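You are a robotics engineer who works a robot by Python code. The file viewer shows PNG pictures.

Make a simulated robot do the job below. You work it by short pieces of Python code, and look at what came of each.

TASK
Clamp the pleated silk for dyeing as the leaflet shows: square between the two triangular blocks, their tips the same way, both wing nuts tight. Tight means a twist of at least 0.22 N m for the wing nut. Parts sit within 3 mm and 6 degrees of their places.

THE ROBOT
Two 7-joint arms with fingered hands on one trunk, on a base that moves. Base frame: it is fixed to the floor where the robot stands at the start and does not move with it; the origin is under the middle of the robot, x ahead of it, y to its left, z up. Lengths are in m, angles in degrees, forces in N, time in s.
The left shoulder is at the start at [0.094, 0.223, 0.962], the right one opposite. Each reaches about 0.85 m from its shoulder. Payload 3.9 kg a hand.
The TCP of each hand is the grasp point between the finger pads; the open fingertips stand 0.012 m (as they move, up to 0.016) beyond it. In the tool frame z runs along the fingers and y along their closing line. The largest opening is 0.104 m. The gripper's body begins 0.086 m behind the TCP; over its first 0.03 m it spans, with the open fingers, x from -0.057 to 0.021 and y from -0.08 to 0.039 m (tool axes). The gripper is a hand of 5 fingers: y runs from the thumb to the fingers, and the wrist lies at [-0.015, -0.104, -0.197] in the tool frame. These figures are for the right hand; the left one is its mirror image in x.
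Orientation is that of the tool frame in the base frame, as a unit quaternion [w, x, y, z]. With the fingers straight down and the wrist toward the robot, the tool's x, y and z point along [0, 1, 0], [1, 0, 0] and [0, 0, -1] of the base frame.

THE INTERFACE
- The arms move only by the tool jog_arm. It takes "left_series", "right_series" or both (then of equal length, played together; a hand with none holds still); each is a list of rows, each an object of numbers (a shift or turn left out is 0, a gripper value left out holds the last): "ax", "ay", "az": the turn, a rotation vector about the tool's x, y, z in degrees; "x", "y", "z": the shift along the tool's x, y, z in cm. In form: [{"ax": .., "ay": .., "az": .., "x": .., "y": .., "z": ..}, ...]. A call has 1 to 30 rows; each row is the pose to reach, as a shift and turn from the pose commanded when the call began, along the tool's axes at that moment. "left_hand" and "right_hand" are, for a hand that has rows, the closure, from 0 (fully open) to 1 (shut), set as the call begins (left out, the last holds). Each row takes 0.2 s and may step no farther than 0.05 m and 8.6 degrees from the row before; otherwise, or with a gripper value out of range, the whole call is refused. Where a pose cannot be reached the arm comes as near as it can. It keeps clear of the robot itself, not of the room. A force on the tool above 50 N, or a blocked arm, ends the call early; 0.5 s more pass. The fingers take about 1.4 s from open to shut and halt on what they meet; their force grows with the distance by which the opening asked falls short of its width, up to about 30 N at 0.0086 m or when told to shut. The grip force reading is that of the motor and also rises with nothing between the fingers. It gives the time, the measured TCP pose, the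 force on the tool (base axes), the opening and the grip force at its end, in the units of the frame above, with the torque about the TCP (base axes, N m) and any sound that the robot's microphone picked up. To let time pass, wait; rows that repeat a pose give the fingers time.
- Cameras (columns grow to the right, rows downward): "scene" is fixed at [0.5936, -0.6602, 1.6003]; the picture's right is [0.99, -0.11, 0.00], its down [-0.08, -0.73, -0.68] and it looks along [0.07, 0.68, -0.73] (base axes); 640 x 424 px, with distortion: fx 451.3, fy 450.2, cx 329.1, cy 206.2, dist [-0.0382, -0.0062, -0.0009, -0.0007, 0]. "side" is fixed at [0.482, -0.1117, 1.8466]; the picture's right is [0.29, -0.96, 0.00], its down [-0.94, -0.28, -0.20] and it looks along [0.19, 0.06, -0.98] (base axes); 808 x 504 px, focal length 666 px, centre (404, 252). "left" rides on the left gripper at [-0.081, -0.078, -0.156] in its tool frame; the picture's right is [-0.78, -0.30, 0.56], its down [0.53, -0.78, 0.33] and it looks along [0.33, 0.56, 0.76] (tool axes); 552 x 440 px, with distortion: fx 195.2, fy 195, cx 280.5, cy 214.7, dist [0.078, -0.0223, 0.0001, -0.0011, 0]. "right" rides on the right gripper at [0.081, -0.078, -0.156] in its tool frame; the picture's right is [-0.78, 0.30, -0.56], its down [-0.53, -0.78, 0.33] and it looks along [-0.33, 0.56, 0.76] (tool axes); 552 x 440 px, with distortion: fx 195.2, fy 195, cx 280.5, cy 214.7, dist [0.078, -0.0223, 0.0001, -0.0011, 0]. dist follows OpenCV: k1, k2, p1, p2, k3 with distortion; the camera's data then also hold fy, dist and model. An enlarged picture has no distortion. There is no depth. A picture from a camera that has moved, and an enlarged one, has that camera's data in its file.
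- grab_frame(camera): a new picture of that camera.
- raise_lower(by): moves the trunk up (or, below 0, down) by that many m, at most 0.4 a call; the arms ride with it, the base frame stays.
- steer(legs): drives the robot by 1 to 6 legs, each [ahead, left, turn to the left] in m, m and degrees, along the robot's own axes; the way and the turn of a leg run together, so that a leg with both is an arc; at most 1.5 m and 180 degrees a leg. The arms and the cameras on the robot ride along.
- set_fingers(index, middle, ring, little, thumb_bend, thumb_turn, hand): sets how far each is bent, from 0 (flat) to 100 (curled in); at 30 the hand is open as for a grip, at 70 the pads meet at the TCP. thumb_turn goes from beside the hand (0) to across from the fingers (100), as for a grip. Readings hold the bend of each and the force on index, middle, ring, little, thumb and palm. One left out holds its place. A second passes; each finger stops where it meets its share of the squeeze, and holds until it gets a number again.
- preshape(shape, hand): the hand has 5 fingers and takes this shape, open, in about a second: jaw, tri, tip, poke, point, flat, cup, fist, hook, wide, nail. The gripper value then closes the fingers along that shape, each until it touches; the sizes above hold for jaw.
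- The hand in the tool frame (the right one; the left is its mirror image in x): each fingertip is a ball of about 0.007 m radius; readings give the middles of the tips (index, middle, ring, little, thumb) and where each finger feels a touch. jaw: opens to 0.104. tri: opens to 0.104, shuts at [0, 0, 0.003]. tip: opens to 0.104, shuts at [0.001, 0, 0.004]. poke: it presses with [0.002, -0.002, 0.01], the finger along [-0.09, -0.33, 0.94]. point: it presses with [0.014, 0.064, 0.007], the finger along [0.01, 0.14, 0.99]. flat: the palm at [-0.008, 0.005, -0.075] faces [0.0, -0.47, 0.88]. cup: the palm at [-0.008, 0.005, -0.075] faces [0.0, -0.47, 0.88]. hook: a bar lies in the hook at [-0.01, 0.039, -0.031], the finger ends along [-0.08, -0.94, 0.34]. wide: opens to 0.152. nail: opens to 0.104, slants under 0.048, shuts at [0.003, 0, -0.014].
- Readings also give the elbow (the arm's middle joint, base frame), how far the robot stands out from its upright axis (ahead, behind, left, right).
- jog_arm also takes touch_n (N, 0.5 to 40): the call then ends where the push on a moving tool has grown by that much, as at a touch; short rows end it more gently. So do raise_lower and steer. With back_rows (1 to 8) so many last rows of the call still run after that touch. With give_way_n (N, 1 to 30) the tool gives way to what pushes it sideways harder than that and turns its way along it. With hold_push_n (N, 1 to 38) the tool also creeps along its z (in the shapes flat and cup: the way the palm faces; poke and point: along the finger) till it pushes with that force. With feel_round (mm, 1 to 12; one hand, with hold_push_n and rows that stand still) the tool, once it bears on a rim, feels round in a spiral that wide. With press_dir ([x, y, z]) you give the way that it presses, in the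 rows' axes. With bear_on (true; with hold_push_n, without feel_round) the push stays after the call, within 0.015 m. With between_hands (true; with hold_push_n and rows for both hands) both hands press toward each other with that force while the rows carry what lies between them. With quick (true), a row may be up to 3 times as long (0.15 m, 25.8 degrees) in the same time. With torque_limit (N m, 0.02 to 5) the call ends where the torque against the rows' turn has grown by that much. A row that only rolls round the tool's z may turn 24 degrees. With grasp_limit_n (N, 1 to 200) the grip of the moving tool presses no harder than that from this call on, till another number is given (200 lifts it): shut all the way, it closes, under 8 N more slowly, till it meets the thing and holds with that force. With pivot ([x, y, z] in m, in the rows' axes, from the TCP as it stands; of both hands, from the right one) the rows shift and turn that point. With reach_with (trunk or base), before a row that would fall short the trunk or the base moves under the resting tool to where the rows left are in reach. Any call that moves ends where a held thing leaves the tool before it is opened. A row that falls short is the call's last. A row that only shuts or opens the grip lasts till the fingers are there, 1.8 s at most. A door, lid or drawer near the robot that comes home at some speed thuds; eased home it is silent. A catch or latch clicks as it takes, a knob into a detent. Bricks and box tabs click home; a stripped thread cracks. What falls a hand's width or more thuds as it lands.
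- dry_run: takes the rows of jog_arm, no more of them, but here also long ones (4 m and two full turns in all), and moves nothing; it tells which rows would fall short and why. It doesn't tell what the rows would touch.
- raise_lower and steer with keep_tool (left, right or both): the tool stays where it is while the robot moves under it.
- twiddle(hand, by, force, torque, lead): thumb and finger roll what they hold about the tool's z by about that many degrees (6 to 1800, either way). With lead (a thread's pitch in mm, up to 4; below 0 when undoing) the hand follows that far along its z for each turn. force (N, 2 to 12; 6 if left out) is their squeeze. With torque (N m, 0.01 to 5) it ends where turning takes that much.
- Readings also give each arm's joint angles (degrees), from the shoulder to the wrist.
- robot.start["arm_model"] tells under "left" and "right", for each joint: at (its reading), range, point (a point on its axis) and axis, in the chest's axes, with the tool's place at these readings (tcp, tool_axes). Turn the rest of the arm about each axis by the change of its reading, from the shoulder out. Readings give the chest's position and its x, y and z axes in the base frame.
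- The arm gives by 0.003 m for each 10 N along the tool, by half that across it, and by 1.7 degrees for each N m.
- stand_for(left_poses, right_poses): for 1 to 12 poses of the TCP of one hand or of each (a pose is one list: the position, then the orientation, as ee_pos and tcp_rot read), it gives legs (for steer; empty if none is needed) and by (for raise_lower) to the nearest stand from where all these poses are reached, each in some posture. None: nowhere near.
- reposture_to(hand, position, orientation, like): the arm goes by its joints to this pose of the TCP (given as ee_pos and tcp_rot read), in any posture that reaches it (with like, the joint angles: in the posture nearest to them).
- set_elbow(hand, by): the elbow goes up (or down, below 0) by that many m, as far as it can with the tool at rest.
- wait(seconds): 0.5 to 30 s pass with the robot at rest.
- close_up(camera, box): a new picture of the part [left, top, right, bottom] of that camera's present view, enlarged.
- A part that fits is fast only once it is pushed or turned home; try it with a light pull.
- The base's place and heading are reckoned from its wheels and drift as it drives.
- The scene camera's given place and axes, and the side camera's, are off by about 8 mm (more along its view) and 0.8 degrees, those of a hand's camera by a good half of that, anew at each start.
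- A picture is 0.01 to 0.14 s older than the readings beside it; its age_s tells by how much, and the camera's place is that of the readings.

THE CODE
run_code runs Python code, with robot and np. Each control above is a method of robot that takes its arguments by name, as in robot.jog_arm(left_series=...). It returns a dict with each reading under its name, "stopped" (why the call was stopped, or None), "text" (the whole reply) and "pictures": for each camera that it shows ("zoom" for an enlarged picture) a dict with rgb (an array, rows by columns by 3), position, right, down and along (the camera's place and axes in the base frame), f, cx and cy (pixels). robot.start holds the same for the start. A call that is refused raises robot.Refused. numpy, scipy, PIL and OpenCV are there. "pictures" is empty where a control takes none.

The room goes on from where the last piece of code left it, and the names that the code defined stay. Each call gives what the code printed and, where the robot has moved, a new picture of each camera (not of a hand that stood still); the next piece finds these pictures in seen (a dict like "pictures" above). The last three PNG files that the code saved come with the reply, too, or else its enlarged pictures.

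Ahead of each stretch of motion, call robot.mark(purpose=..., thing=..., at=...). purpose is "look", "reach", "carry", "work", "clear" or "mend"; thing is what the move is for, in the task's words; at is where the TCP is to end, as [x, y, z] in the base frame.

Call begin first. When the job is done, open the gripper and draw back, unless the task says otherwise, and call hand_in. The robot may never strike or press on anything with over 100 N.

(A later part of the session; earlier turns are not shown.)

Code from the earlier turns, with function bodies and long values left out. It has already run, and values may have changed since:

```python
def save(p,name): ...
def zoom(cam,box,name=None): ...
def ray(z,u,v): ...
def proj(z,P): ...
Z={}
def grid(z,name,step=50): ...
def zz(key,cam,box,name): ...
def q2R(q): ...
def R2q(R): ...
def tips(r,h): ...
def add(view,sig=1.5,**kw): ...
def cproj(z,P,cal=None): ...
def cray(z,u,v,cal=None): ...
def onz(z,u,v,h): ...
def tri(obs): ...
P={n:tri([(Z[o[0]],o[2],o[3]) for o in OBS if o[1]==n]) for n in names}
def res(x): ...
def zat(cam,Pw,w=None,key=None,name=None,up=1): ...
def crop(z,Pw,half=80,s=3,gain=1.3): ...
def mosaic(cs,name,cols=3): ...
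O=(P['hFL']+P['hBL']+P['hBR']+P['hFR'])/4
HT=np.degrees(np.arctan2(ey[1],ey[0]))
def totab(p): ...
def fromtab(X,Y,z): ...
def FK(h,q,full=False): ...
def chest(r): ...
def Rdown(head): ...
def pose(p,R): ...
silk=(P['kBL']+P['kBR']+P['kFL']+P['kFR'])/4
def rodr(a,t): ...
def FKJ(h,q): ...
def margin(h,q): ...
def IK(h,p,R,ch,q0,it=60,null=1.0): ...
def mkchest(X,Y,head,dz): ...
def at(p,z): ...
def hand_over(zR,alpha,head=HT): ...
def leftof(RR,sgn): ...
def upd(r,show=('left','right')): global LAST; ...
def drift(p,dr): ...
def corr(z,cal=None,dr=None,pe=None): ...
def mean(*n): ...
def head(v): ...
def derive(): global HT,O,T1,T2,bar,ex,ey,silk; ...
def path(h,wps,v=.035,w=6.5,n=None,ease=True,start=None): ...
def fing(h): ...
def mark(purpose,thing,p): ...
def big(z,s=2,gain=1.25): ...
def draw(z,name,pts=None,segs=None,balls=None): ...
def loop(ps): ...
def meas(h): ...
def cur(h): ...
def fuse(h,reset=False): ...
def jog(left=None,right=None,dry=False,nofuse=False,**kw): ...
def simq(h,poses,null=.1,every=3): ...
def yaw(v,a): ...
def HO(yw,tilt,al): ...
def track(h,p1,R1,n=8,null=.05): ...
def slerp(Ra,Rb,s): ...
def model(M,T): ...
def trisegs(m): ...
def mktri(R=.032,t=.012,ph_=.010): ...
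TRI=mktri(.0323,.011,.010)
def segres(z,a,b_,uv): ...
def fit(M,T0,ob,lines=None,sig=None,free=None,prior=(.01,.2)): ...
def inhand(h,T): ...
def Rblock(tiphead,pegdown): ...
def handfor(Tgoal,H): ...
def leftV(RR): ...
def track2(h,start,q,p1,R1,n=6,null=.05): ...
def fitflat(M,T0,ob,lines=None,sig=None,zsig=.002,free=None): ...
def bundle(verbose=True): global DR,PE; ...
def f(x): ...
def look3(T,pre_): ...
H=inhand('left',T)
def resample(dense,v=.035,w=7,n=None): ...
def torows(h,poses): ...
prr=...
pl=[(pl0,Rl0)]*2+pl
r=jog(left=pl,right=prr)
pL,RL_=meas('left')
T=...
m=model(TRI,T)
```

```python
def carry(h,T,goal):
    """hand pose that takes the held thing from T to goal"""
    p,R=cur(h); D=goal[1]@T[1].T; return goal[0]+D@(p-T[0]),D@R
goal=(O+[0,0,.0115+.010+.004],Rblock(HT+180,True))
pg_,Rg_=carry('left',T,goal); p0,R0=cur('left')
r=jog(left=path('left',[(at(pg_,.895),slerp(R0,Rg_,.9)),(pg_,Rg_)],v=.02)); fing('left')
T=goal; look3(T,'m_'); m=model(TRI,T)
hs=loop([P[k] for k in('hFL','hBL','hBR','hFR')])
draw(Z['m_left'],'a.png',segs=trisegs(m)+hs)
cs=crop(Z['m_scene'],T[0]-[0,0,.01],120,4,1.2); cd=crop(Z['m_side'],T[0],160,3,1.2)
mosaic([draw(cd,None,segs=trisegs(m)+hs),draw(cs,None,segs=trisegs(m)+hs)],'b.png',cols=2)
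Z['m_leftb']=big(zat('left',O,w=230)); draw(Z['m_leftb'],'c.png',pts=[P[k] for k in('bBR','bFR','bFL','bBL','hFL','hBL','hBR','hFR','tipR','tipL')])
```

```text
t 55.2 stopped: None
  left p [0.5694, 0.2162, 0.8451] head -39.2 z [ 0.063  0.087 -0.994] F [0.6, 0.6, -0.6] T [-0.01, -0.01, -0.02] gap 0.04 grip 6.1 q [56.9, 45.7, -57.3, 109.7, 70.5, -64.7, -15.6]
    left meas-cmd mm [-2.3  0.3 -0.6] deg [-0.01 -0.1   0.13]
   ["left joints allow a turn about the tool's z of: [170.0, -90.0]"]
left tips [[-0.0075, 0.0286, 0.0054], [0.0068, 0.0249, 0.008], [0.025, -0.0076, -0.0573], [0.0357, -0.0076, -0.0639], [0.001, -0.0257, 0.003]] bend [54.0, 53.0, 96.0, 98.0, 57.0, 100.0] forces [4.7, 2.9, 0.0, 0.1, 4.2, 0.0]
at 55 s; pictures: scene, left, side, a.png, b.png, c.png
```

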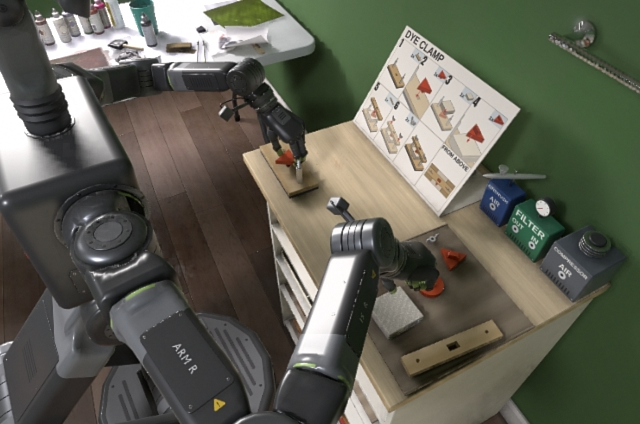

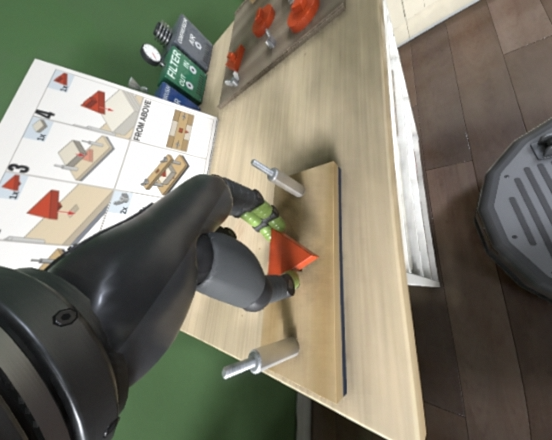

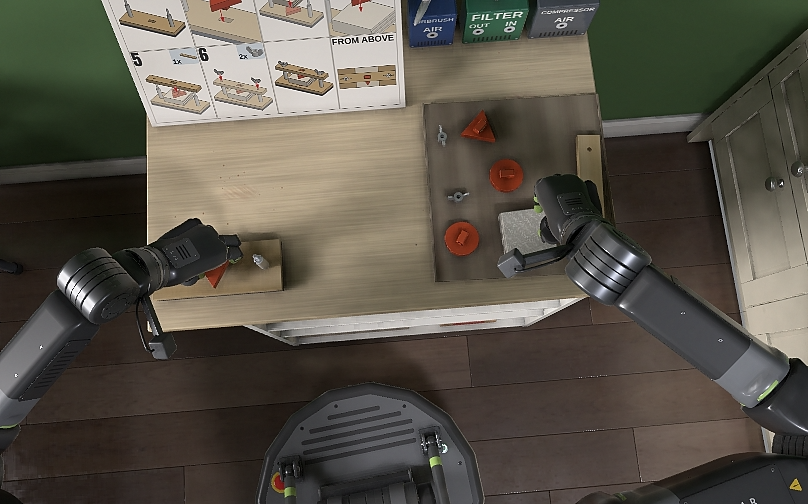

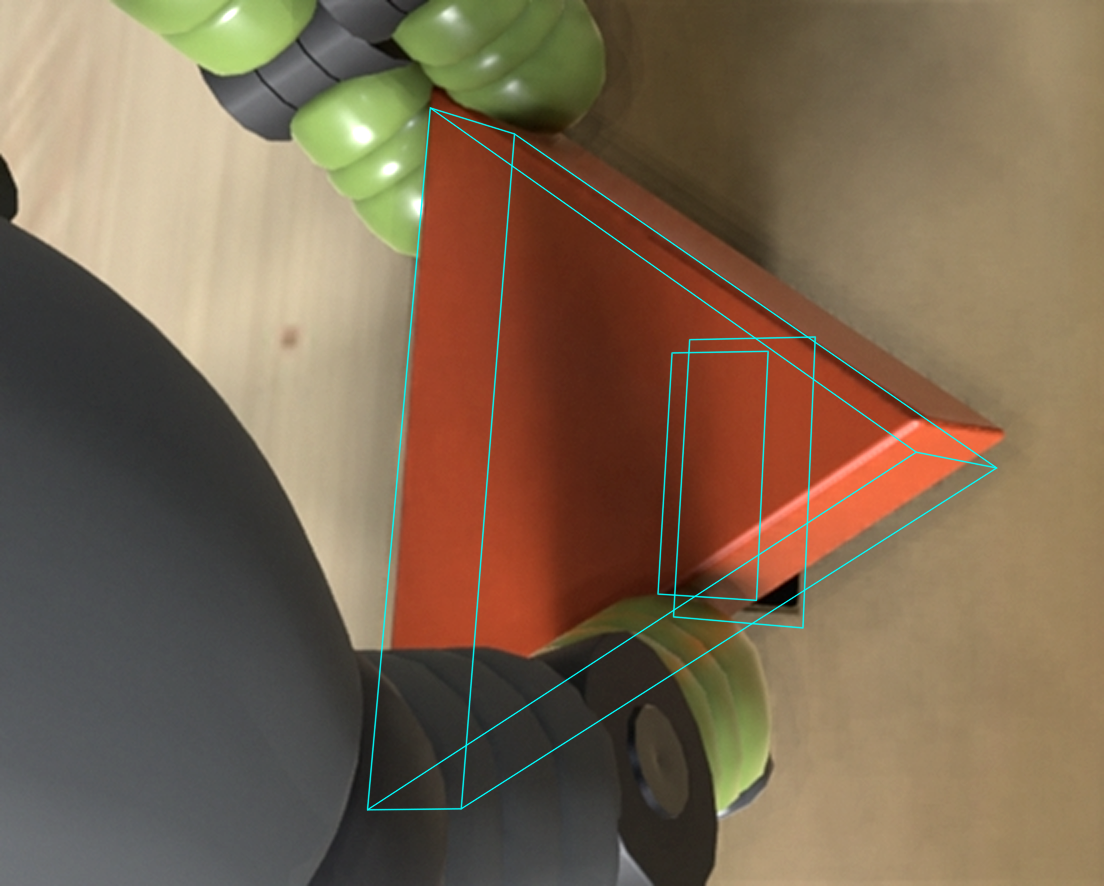

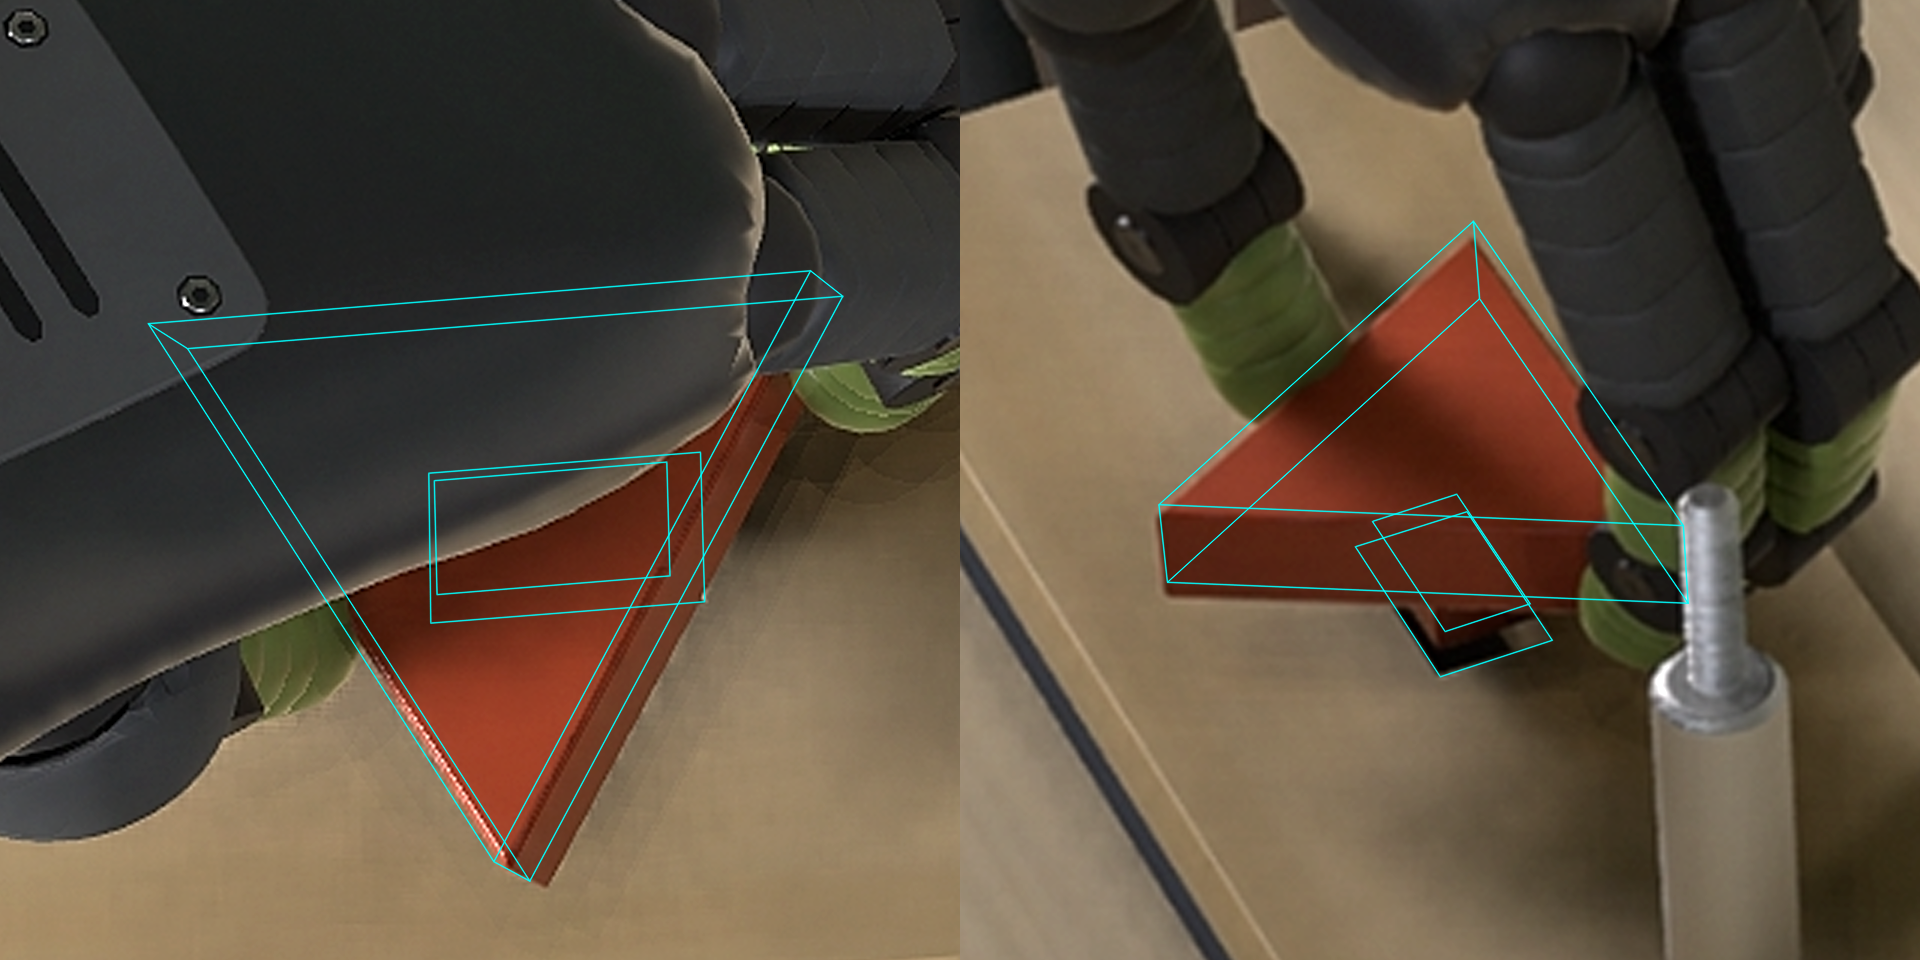

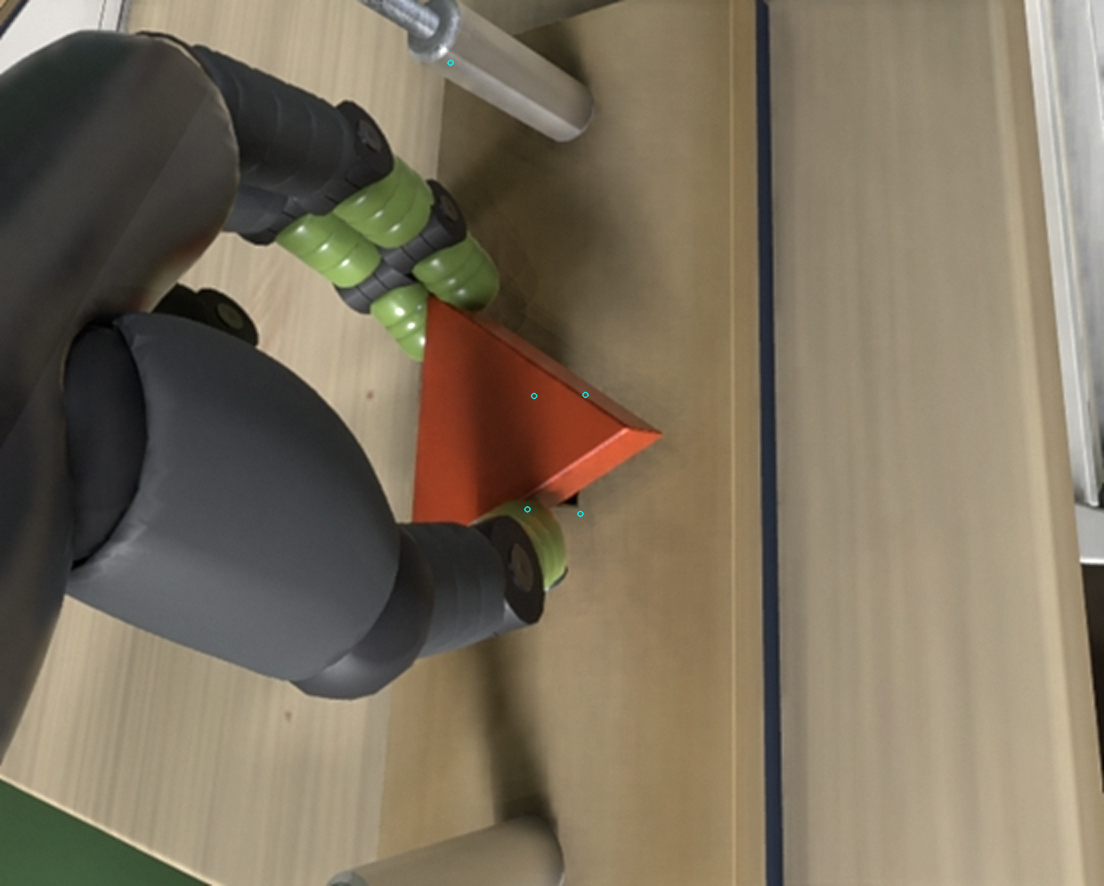

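```python
Z['m_cd']=cd; Z['m_cs']=cs
T=fit(TRI,T,{'m_left':dict(ft=(921,421),gt=(1003,434),fm=(432,91)),'m_cd':dict(ft=(508,863),gt=(547,886)),'m_cs':dict(ft=(199,516),gt=(207,596),fp=(515,238))},
 lines={'m_left':[('fm','fp',(391,648)),('gt','gm',(570,144)),('gt','gp',(800,571))],'m_cd':[('gt','gm',(797,420)),('ft','fp',(365,655))],'m_cs':[('gt','gm',(610,608))]},sig={'m_left':3,'m_cd':3,'m_cs':3},free={'m_left':.0015})
print(totab(T[0]),head(T[1][:,0])+180-HT,T[1][:,2])
goal=(O+[0,0,.0115+.010+.002],slerp(T[1],Rblock(HT+180,True),.8))
pg_,Rg_=carry('left',T,goal); print((pg_-cur('left')[0])*1000)
ps=[(pg_,Rg_)]+[(pg_-[0,0,d],Rg_) for d in(.002,.004,.006,.008,.010,.012)]
mark('carry','lower triangular block',pg_-[0,0,.012])
r=jog(left=ps,touch_n=2.0); fing('left'); print(r.get('left_touch'))
print('went down',pg_[2]-meas('left')[0][2])
Tn=(O+[0,0,.0115],Rblock(HT+180,True)); look3(Tn,'n_'); m=model(TRI,Tn)
cs=crop(Z['n_scene'],Tn[0],120,4,1.2); cd=crop(Z['n_side'],Tn[0],160,3,1.2)
mosaic([draw(cd,None,segs=trisegs(m)),draw(cs,None,segs=trisegs(m))],'c.png',cols=2)
```

```text
fit d mm [-0.05 -0.96 -0.96] deg [ 1.18  0.65 -0.33] sd [0.12 0.21 0.33] [0.48 0.43 0.22] offs [-0.4  0.9 -0.7] rms 0.61 max 1.9
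[ 0.0009 -0.0004  0.8443] 0.32651192381282 [-0.0029 -0.0232 -0.9997]
[ 0.0385  0.9161 -1.0528]
t 57.3 stopped: stopped in row 7 (left hand): the force on the tool changed by as much as was asked; the commanded pose now lies on the row's line, as far along as the tool got
  left p [0.5707, 0.2157, 0.8364] head -39.3 z [ 0.067  0.105 -0.992] F [0.2, -0.5, 0.5] T [0.02, -0.01, -0.02] gap 0.04 grip 6.3 q [56.2, 45.4, -57.9, 109.6, 68.6, -64.2, -15.6]
   ["left joints allow a turn about the tool's z of: [170.0, -100.0]", "stopped in row 7 (left hand): the force on the tool changed by as much as was asked; the commanded pose now lies on the row's line, as far along as the tool got"]
left tips [[-0.0075, 0.0286, 0.0054], [0.0068, 0.0249, 0.008], [0.025, -0.0076, -0.0573], [0.0357, -0.0076, -0.0639], [0.0017, -0.0264, 0.0029]] bend [54.0, 54.0, 96.0, 98.0, 57.0, 100.0] forces [4.9, 3.4, 0.0, 0.0, 4.3, 0.0]
[[-0.0031, 0.025, 0.0048], [0.0029, 0.0233, 0.0081], None, None, [0.0014, -0.0211, 0.0029]]
went down 0.00811795663452719
at 57 s; pictures: scene, left, side, a.png, c.png
```

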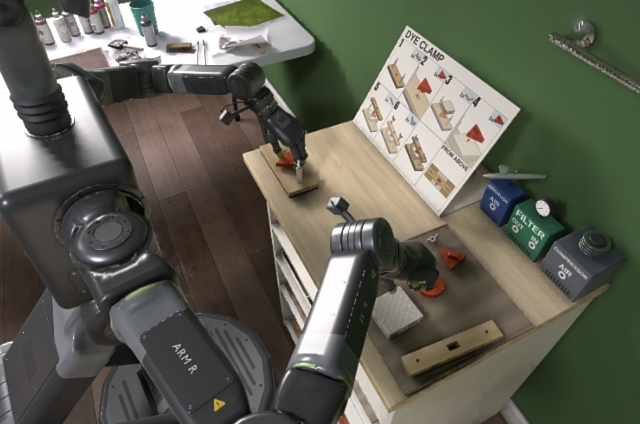

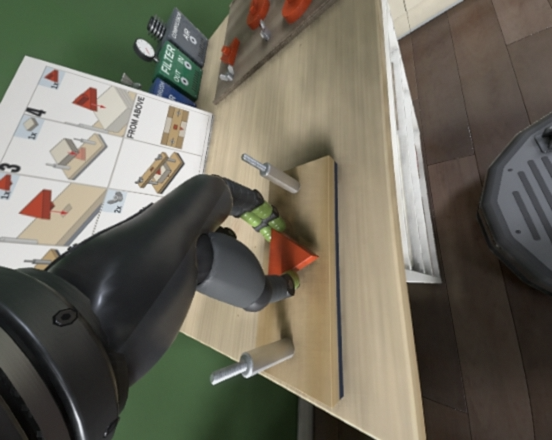

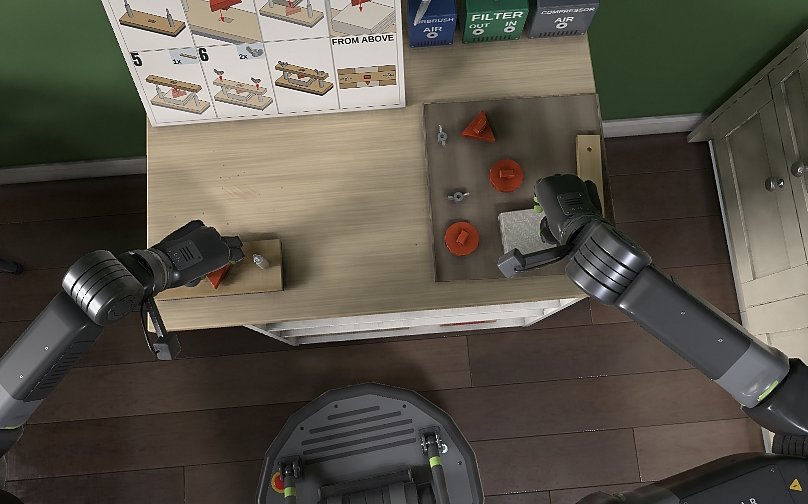

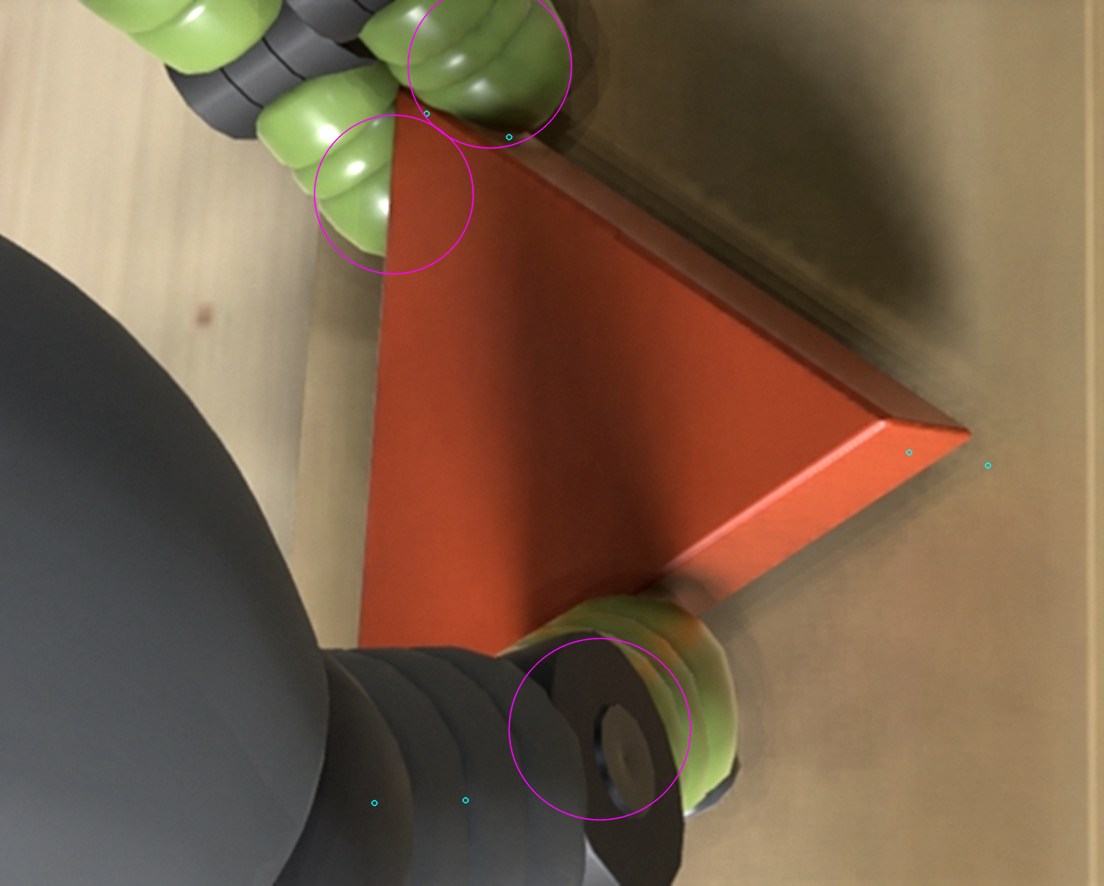

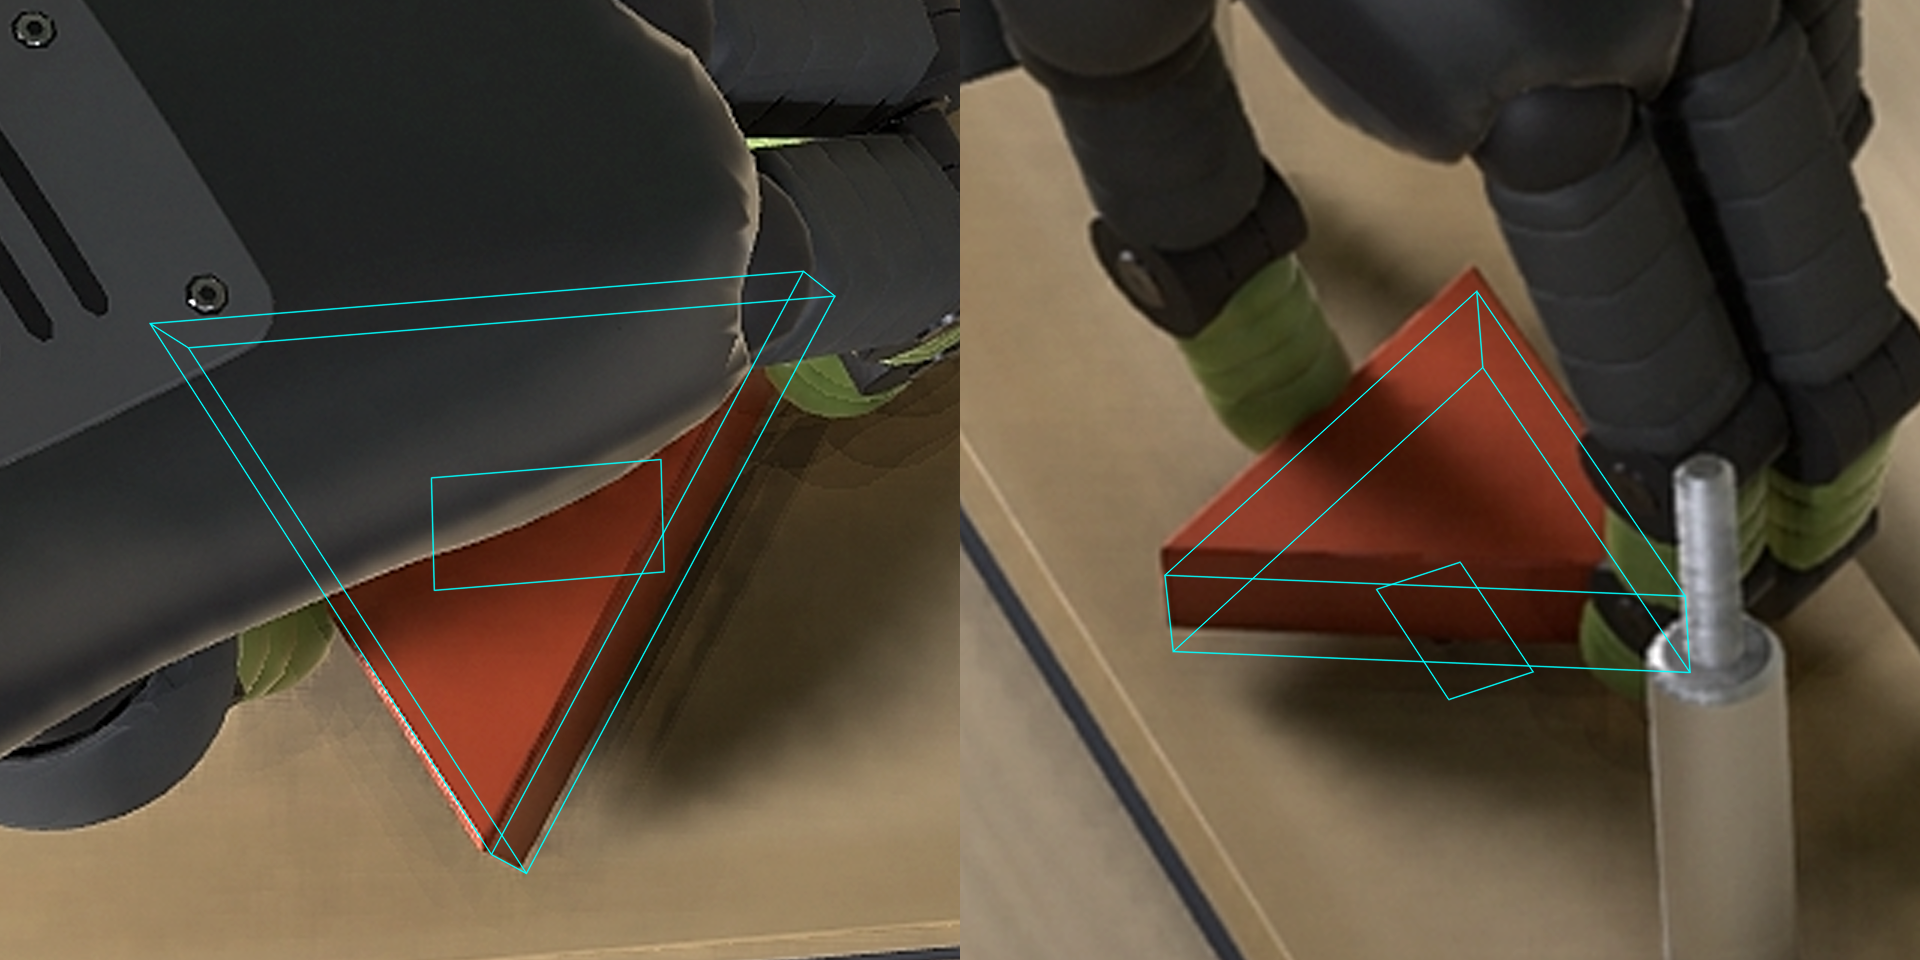

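```python
p0,R0=cur('left')
mark('clear','lower triangular block',p0+[0,0,.09])
r=jog(left=[(p0+[0,0,.0005],R0),(p0+[0,0,.001],R0),(p0+[0,0,.004],R0)],left_hand=0.42); fing('left')
look3(Tn,'n_'); m=model(TRI,Tn)
draw(Z['n_left'],'a.png',segs=trisegs(m))
cs=crop(Z['n_scene'],Tn[0],120,4,1.2); cd=crop(Z['n_side'],Tn[0],160,3,1.2)
mosaic([draw(cd,None,segs=trisegs(m)),draw(cs,None,segs=trisegs(m))],'c.png',cols=2)
sc={**robot.start['pictures']['scene'],'cam':'scene'}
print('white table',totab(onz(sc,313,45,.74)),totab(onz(sc,130,92,.74)))
```

```text
t 59.3 stopped: None
  left p [0.5707, 0.217, 0.8379] head -39.3 z [ 0.063  0.105 -0.992] F [0.0, -0.1, -1.2] T [0.0, -0.02, 0.02] gap 0.0605 grip 0.0 q [56.5, 45.5, -57.8, 109.8, 68.9, -64.5, -15.5]
    left meas-cmd mm [ 0.   1.3 -2.5] deg [ 0.2  -0.16  0.01]
   ["left joints allow a turn about the tool's z of: [170.0, -100.0]"]
left tips [[-0.0089, 0.0383, 0.0039], [0.0087, 0.0381, 0.004], [0.0265, -0.0077, -0.055], [0.0363, -0.0083, -0.0619], [-0.0009, -0.0382, 0.0036]] bend [46.0, 46.0, 95.0, 97.0, 47.0, 99.0] forces [0.1, 0.0, 0.1, 0.0, 0.1, 0.1]
white table [-0.6763  0.3935  0.74  ] [-0.6579 -0.303   0.74  ]
at 59 s; pictures: scene, left, side, a.png, c.png
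```

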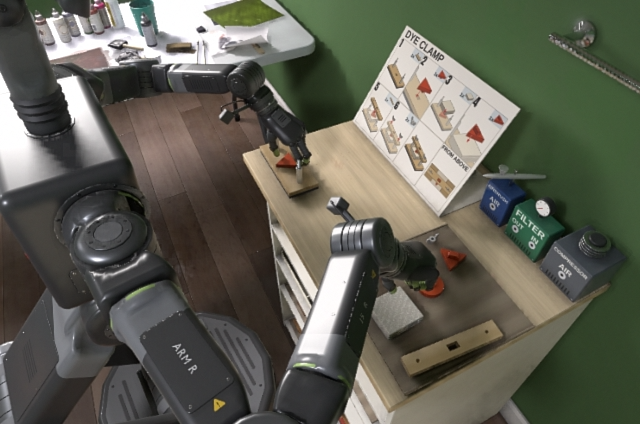

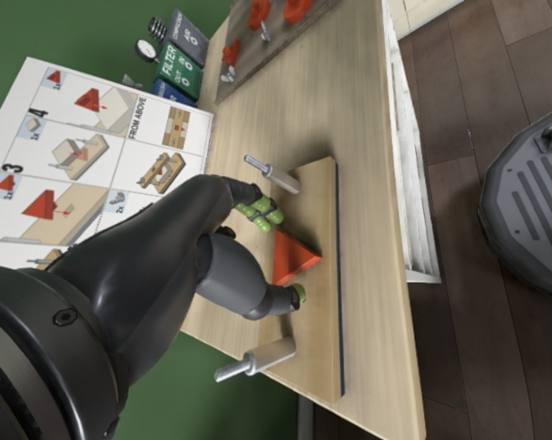

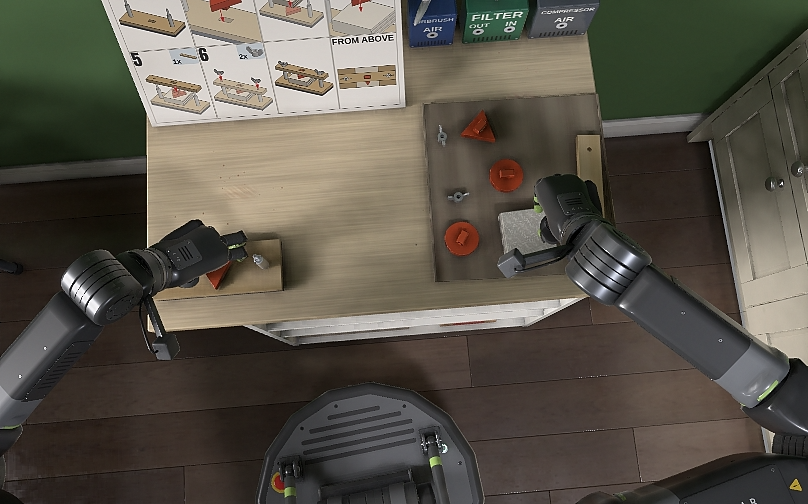

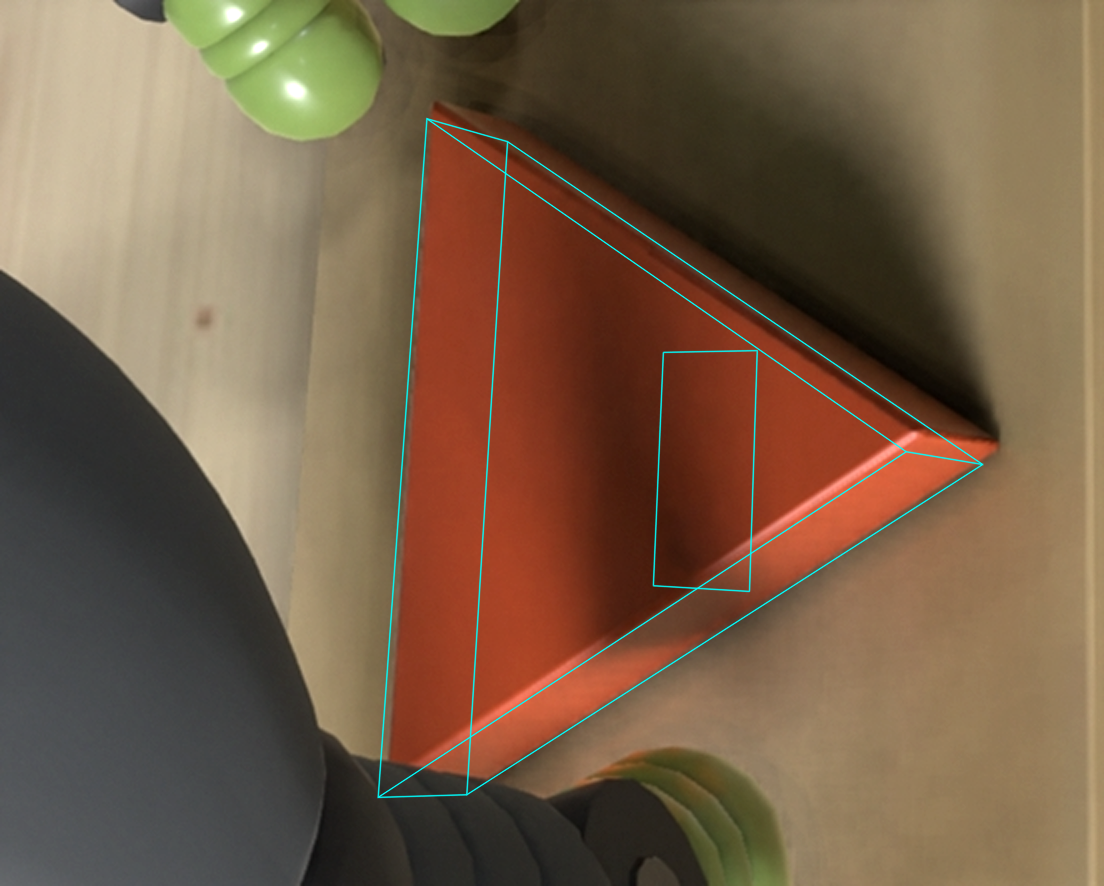

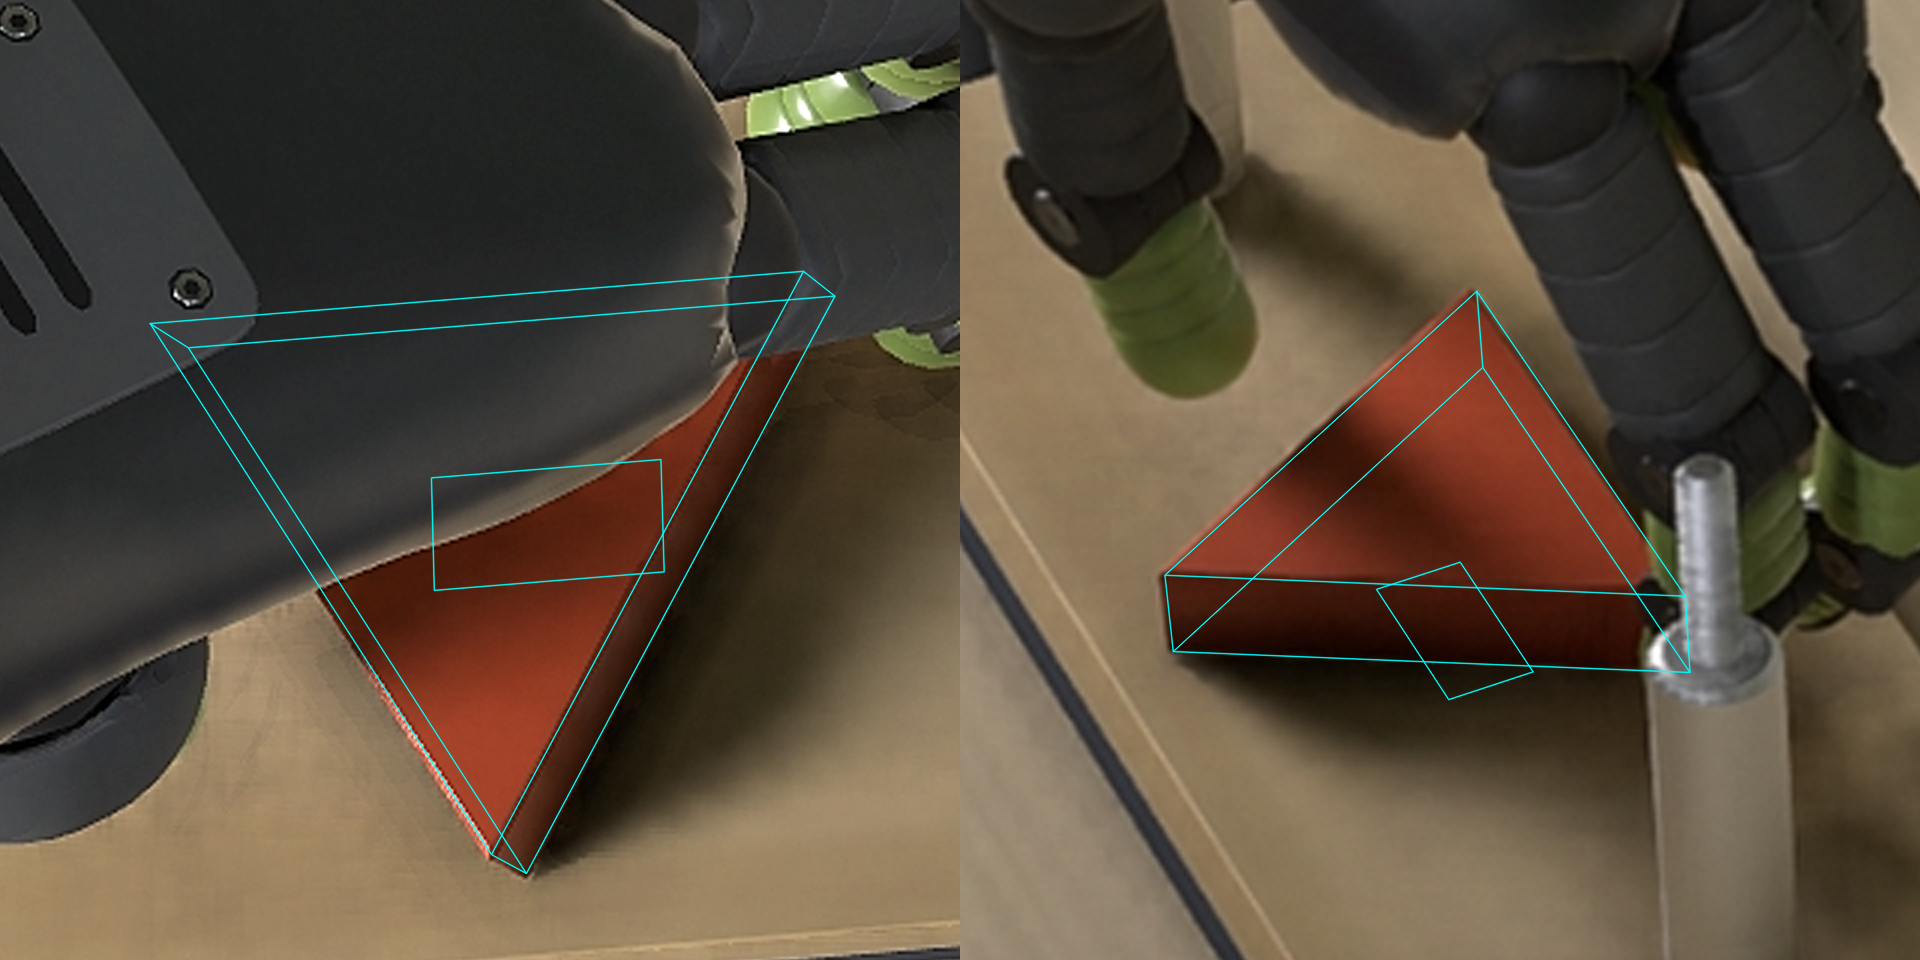

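```python
Z['p_right']=big(zat('right',silk-[0,0,.008],w=110)); Z['p_right']['grp']='R11'
draw(Z['p_right'],'a.png',pts=[P[k] for k in('kBL','kBR','kFL','kFR')])
Z['p_scene']=big(zat('scene',silk)); draw(Z['p_scene'],'b.png',pts=[P[k] for k in('kBL','kBR','kFL','kFR')])
Z['p_rightb']=big(zat('right',P['N2']+[.02,-.02,0],w=170)); Z['p_rightb']['grp']='R11'; draw(Z['p_rightb'],'c.png',pts=[P[k] for k in('N1','N2','T1a','T1b','T1c')])
print({k:cproj(Z['p_right'],P[k]).round(0).tolist() for k in('kBL','kBR','kFL','kFR')},{k:cproj(Z['p_rightb'],P[k]).round(0).tolist() for k in('N1','N2','T1a','T1b','T1c')})
```

```text
{'kBL': [451.0, 55.0], 'kBR': [886.0, 319.0], 'kFL': [167.0, 594.0], 'kFR': [695.0, 848.0]} {'N1': [579.0, 105.0], 'N2': [413.0, 404.0], 'T1a': [848.0, 194.0], 'T1b': [818.0, 339.0], 'T1c': [681.0, 180.0]}
at 59 s; pictures: a.png, b.png, c.png
```

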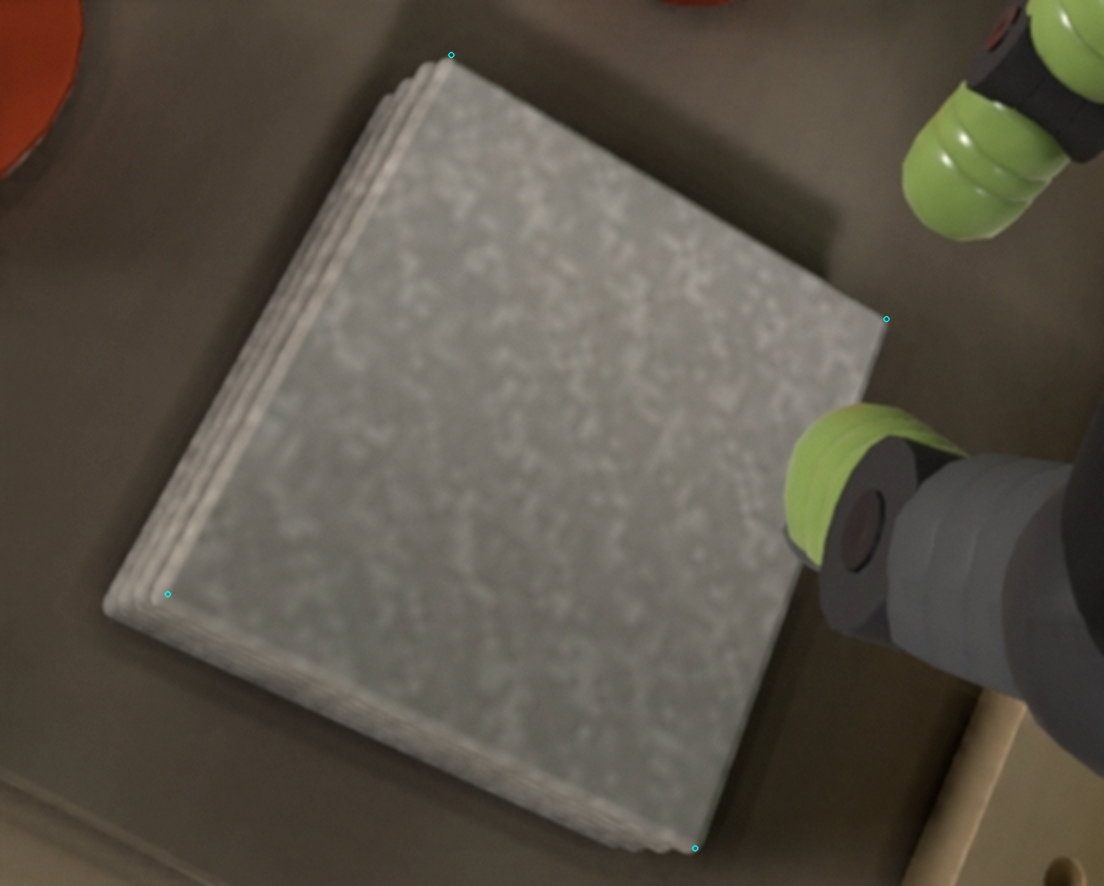

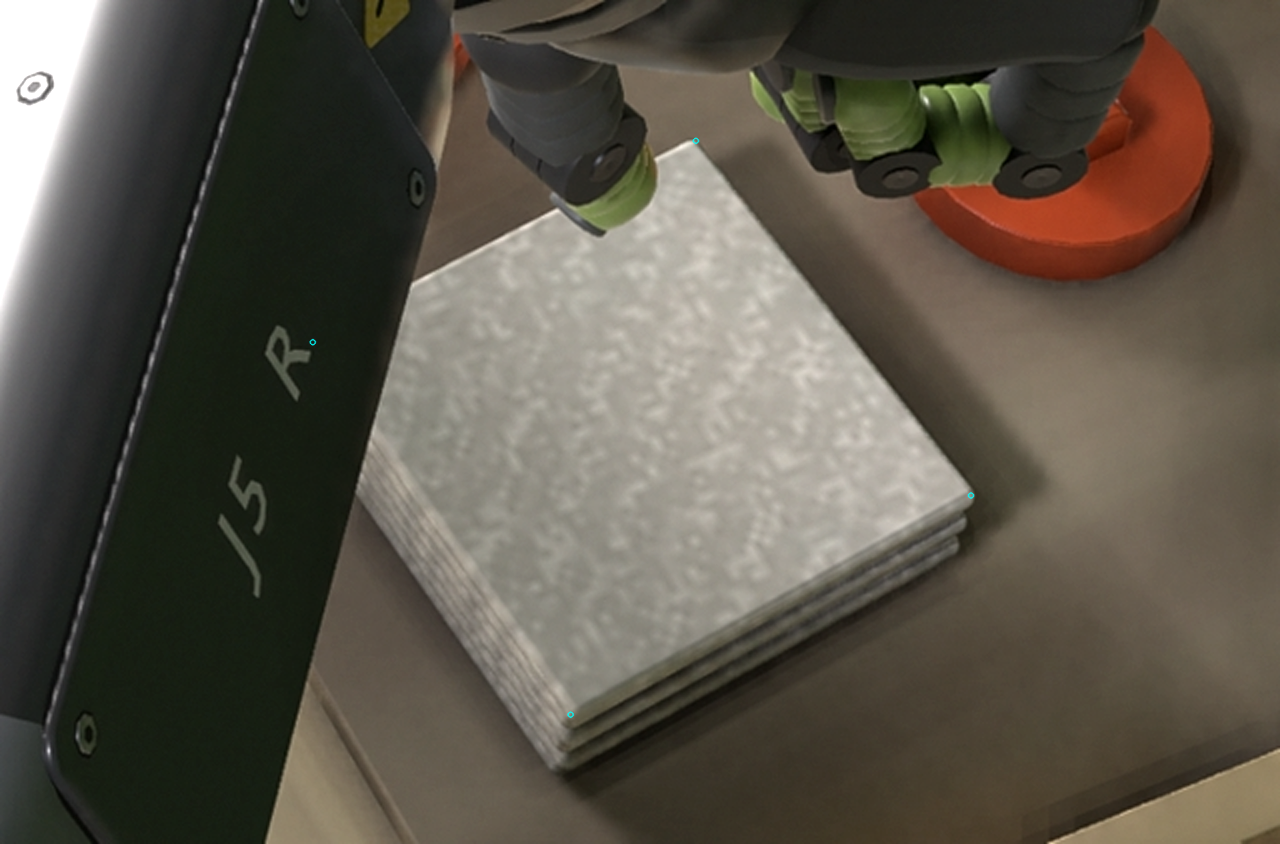

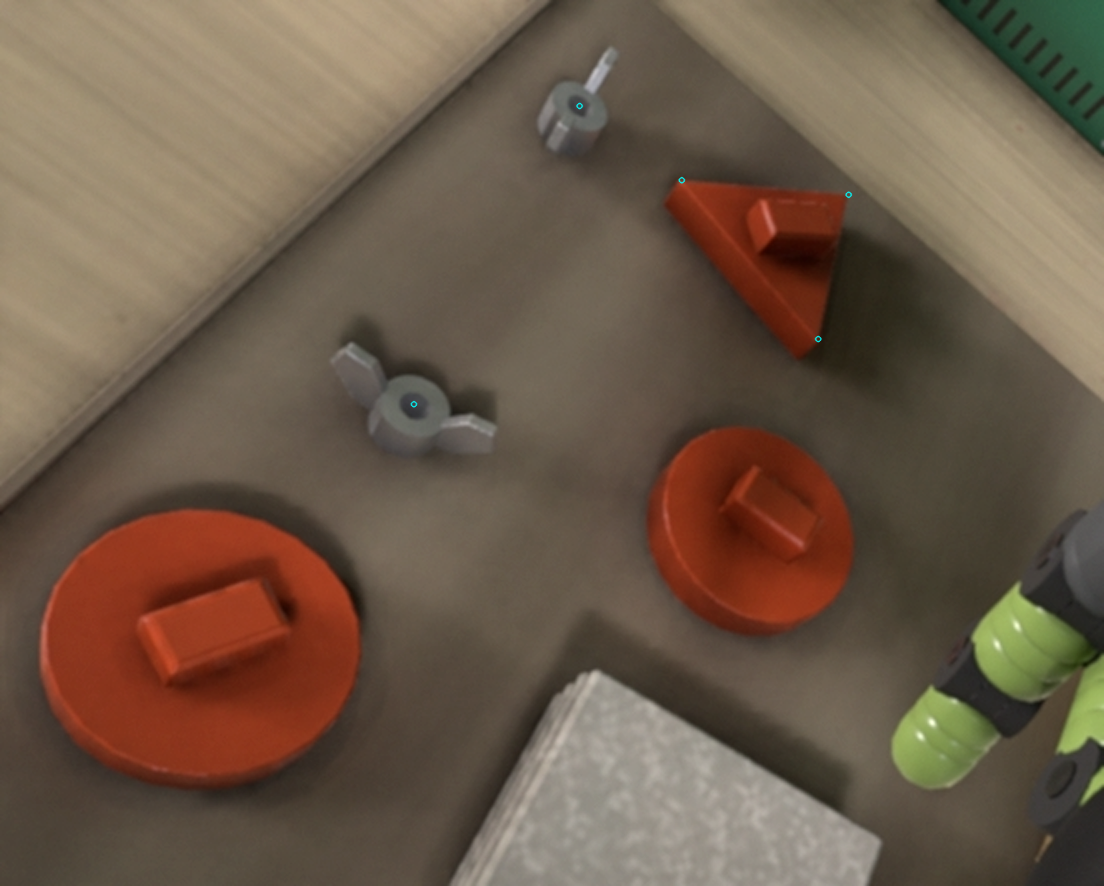

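```python
add('p_rightb',2,N1=(579,105),N2=(414,405),T1a=(848,196),T1b=(818,340),T1c=(682,181))
sy=np.array([np.cos(np.radians(23.9)),np.sin(np.radians(23.9)),0]); sx=np.array([sy[1],-sy[0],0])
def sk(p): d=p-silk; return np.array([d@sx,d@sy,p[2]]).round(4)
z=Z['p_right']
print('top',[sk(onz(z,*uv,.8275)) for uv in[(450,58),(887,320),(697,852)]])
print('2nd',[sk(onz(z,*uv,.8228)) for uv in[(425,64),(138,603)]])
print('bottom',[sk(onz(z,*uv,.8068)) for uv in[(385,99),(104,607),(240,355)]], 'front edge',sk(onz(z,400,755,.806)))
z=Z['p_scene']
print('scene top',[sk(onz(z,*uv,.8275)) for uv in[(695,141),(972,498),(572,716)]],'5th',[sk(onz(z,*uv,.8108)) for uv in[(958,546),(566,767)]])
print([sk(P[k]) for k in('kBL','kBR','kFR','kFL')])
```

```text
top [array([-0.0384,  0.0394,  0.8275]), array([0.039 , 0.0396, 0.8275]), array([ 0.0394, -0.0395,  0.8275])]
2nd [array([-0.0403,  0.0389,  0.8228]), array([-0.0391, -0.0402,  0.8228])]
bottom [array([-0.0403,  0.0383,  0.8068]), array([-0.0399, -0.0397,  0.8068]), array([-0.0405, -0.0043,  0.8068])] front edge [ 0.0037 -0.0407  0.806 ]
scene top [array([-0.0393,  0.0398,  0.8275]), array([0.0382, 0.0396, 0.8275]), array([ 0.0382, -0.0389,  0.8275])] 5th [array([0.038 , 0.0402, 0.8108]), array([ 0.0388, -0.0384,  0.8108])]
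[array([-0.0388,  0.0393,  0.8288]), array([0.0381, 0.0391, 0.8288]), array([ 0.0382, -0.0394,  0.8289]), array([-0.0376, -0.039 ,  0.8288])]
at 59 s; pictures: none, as the robot has not moved
```

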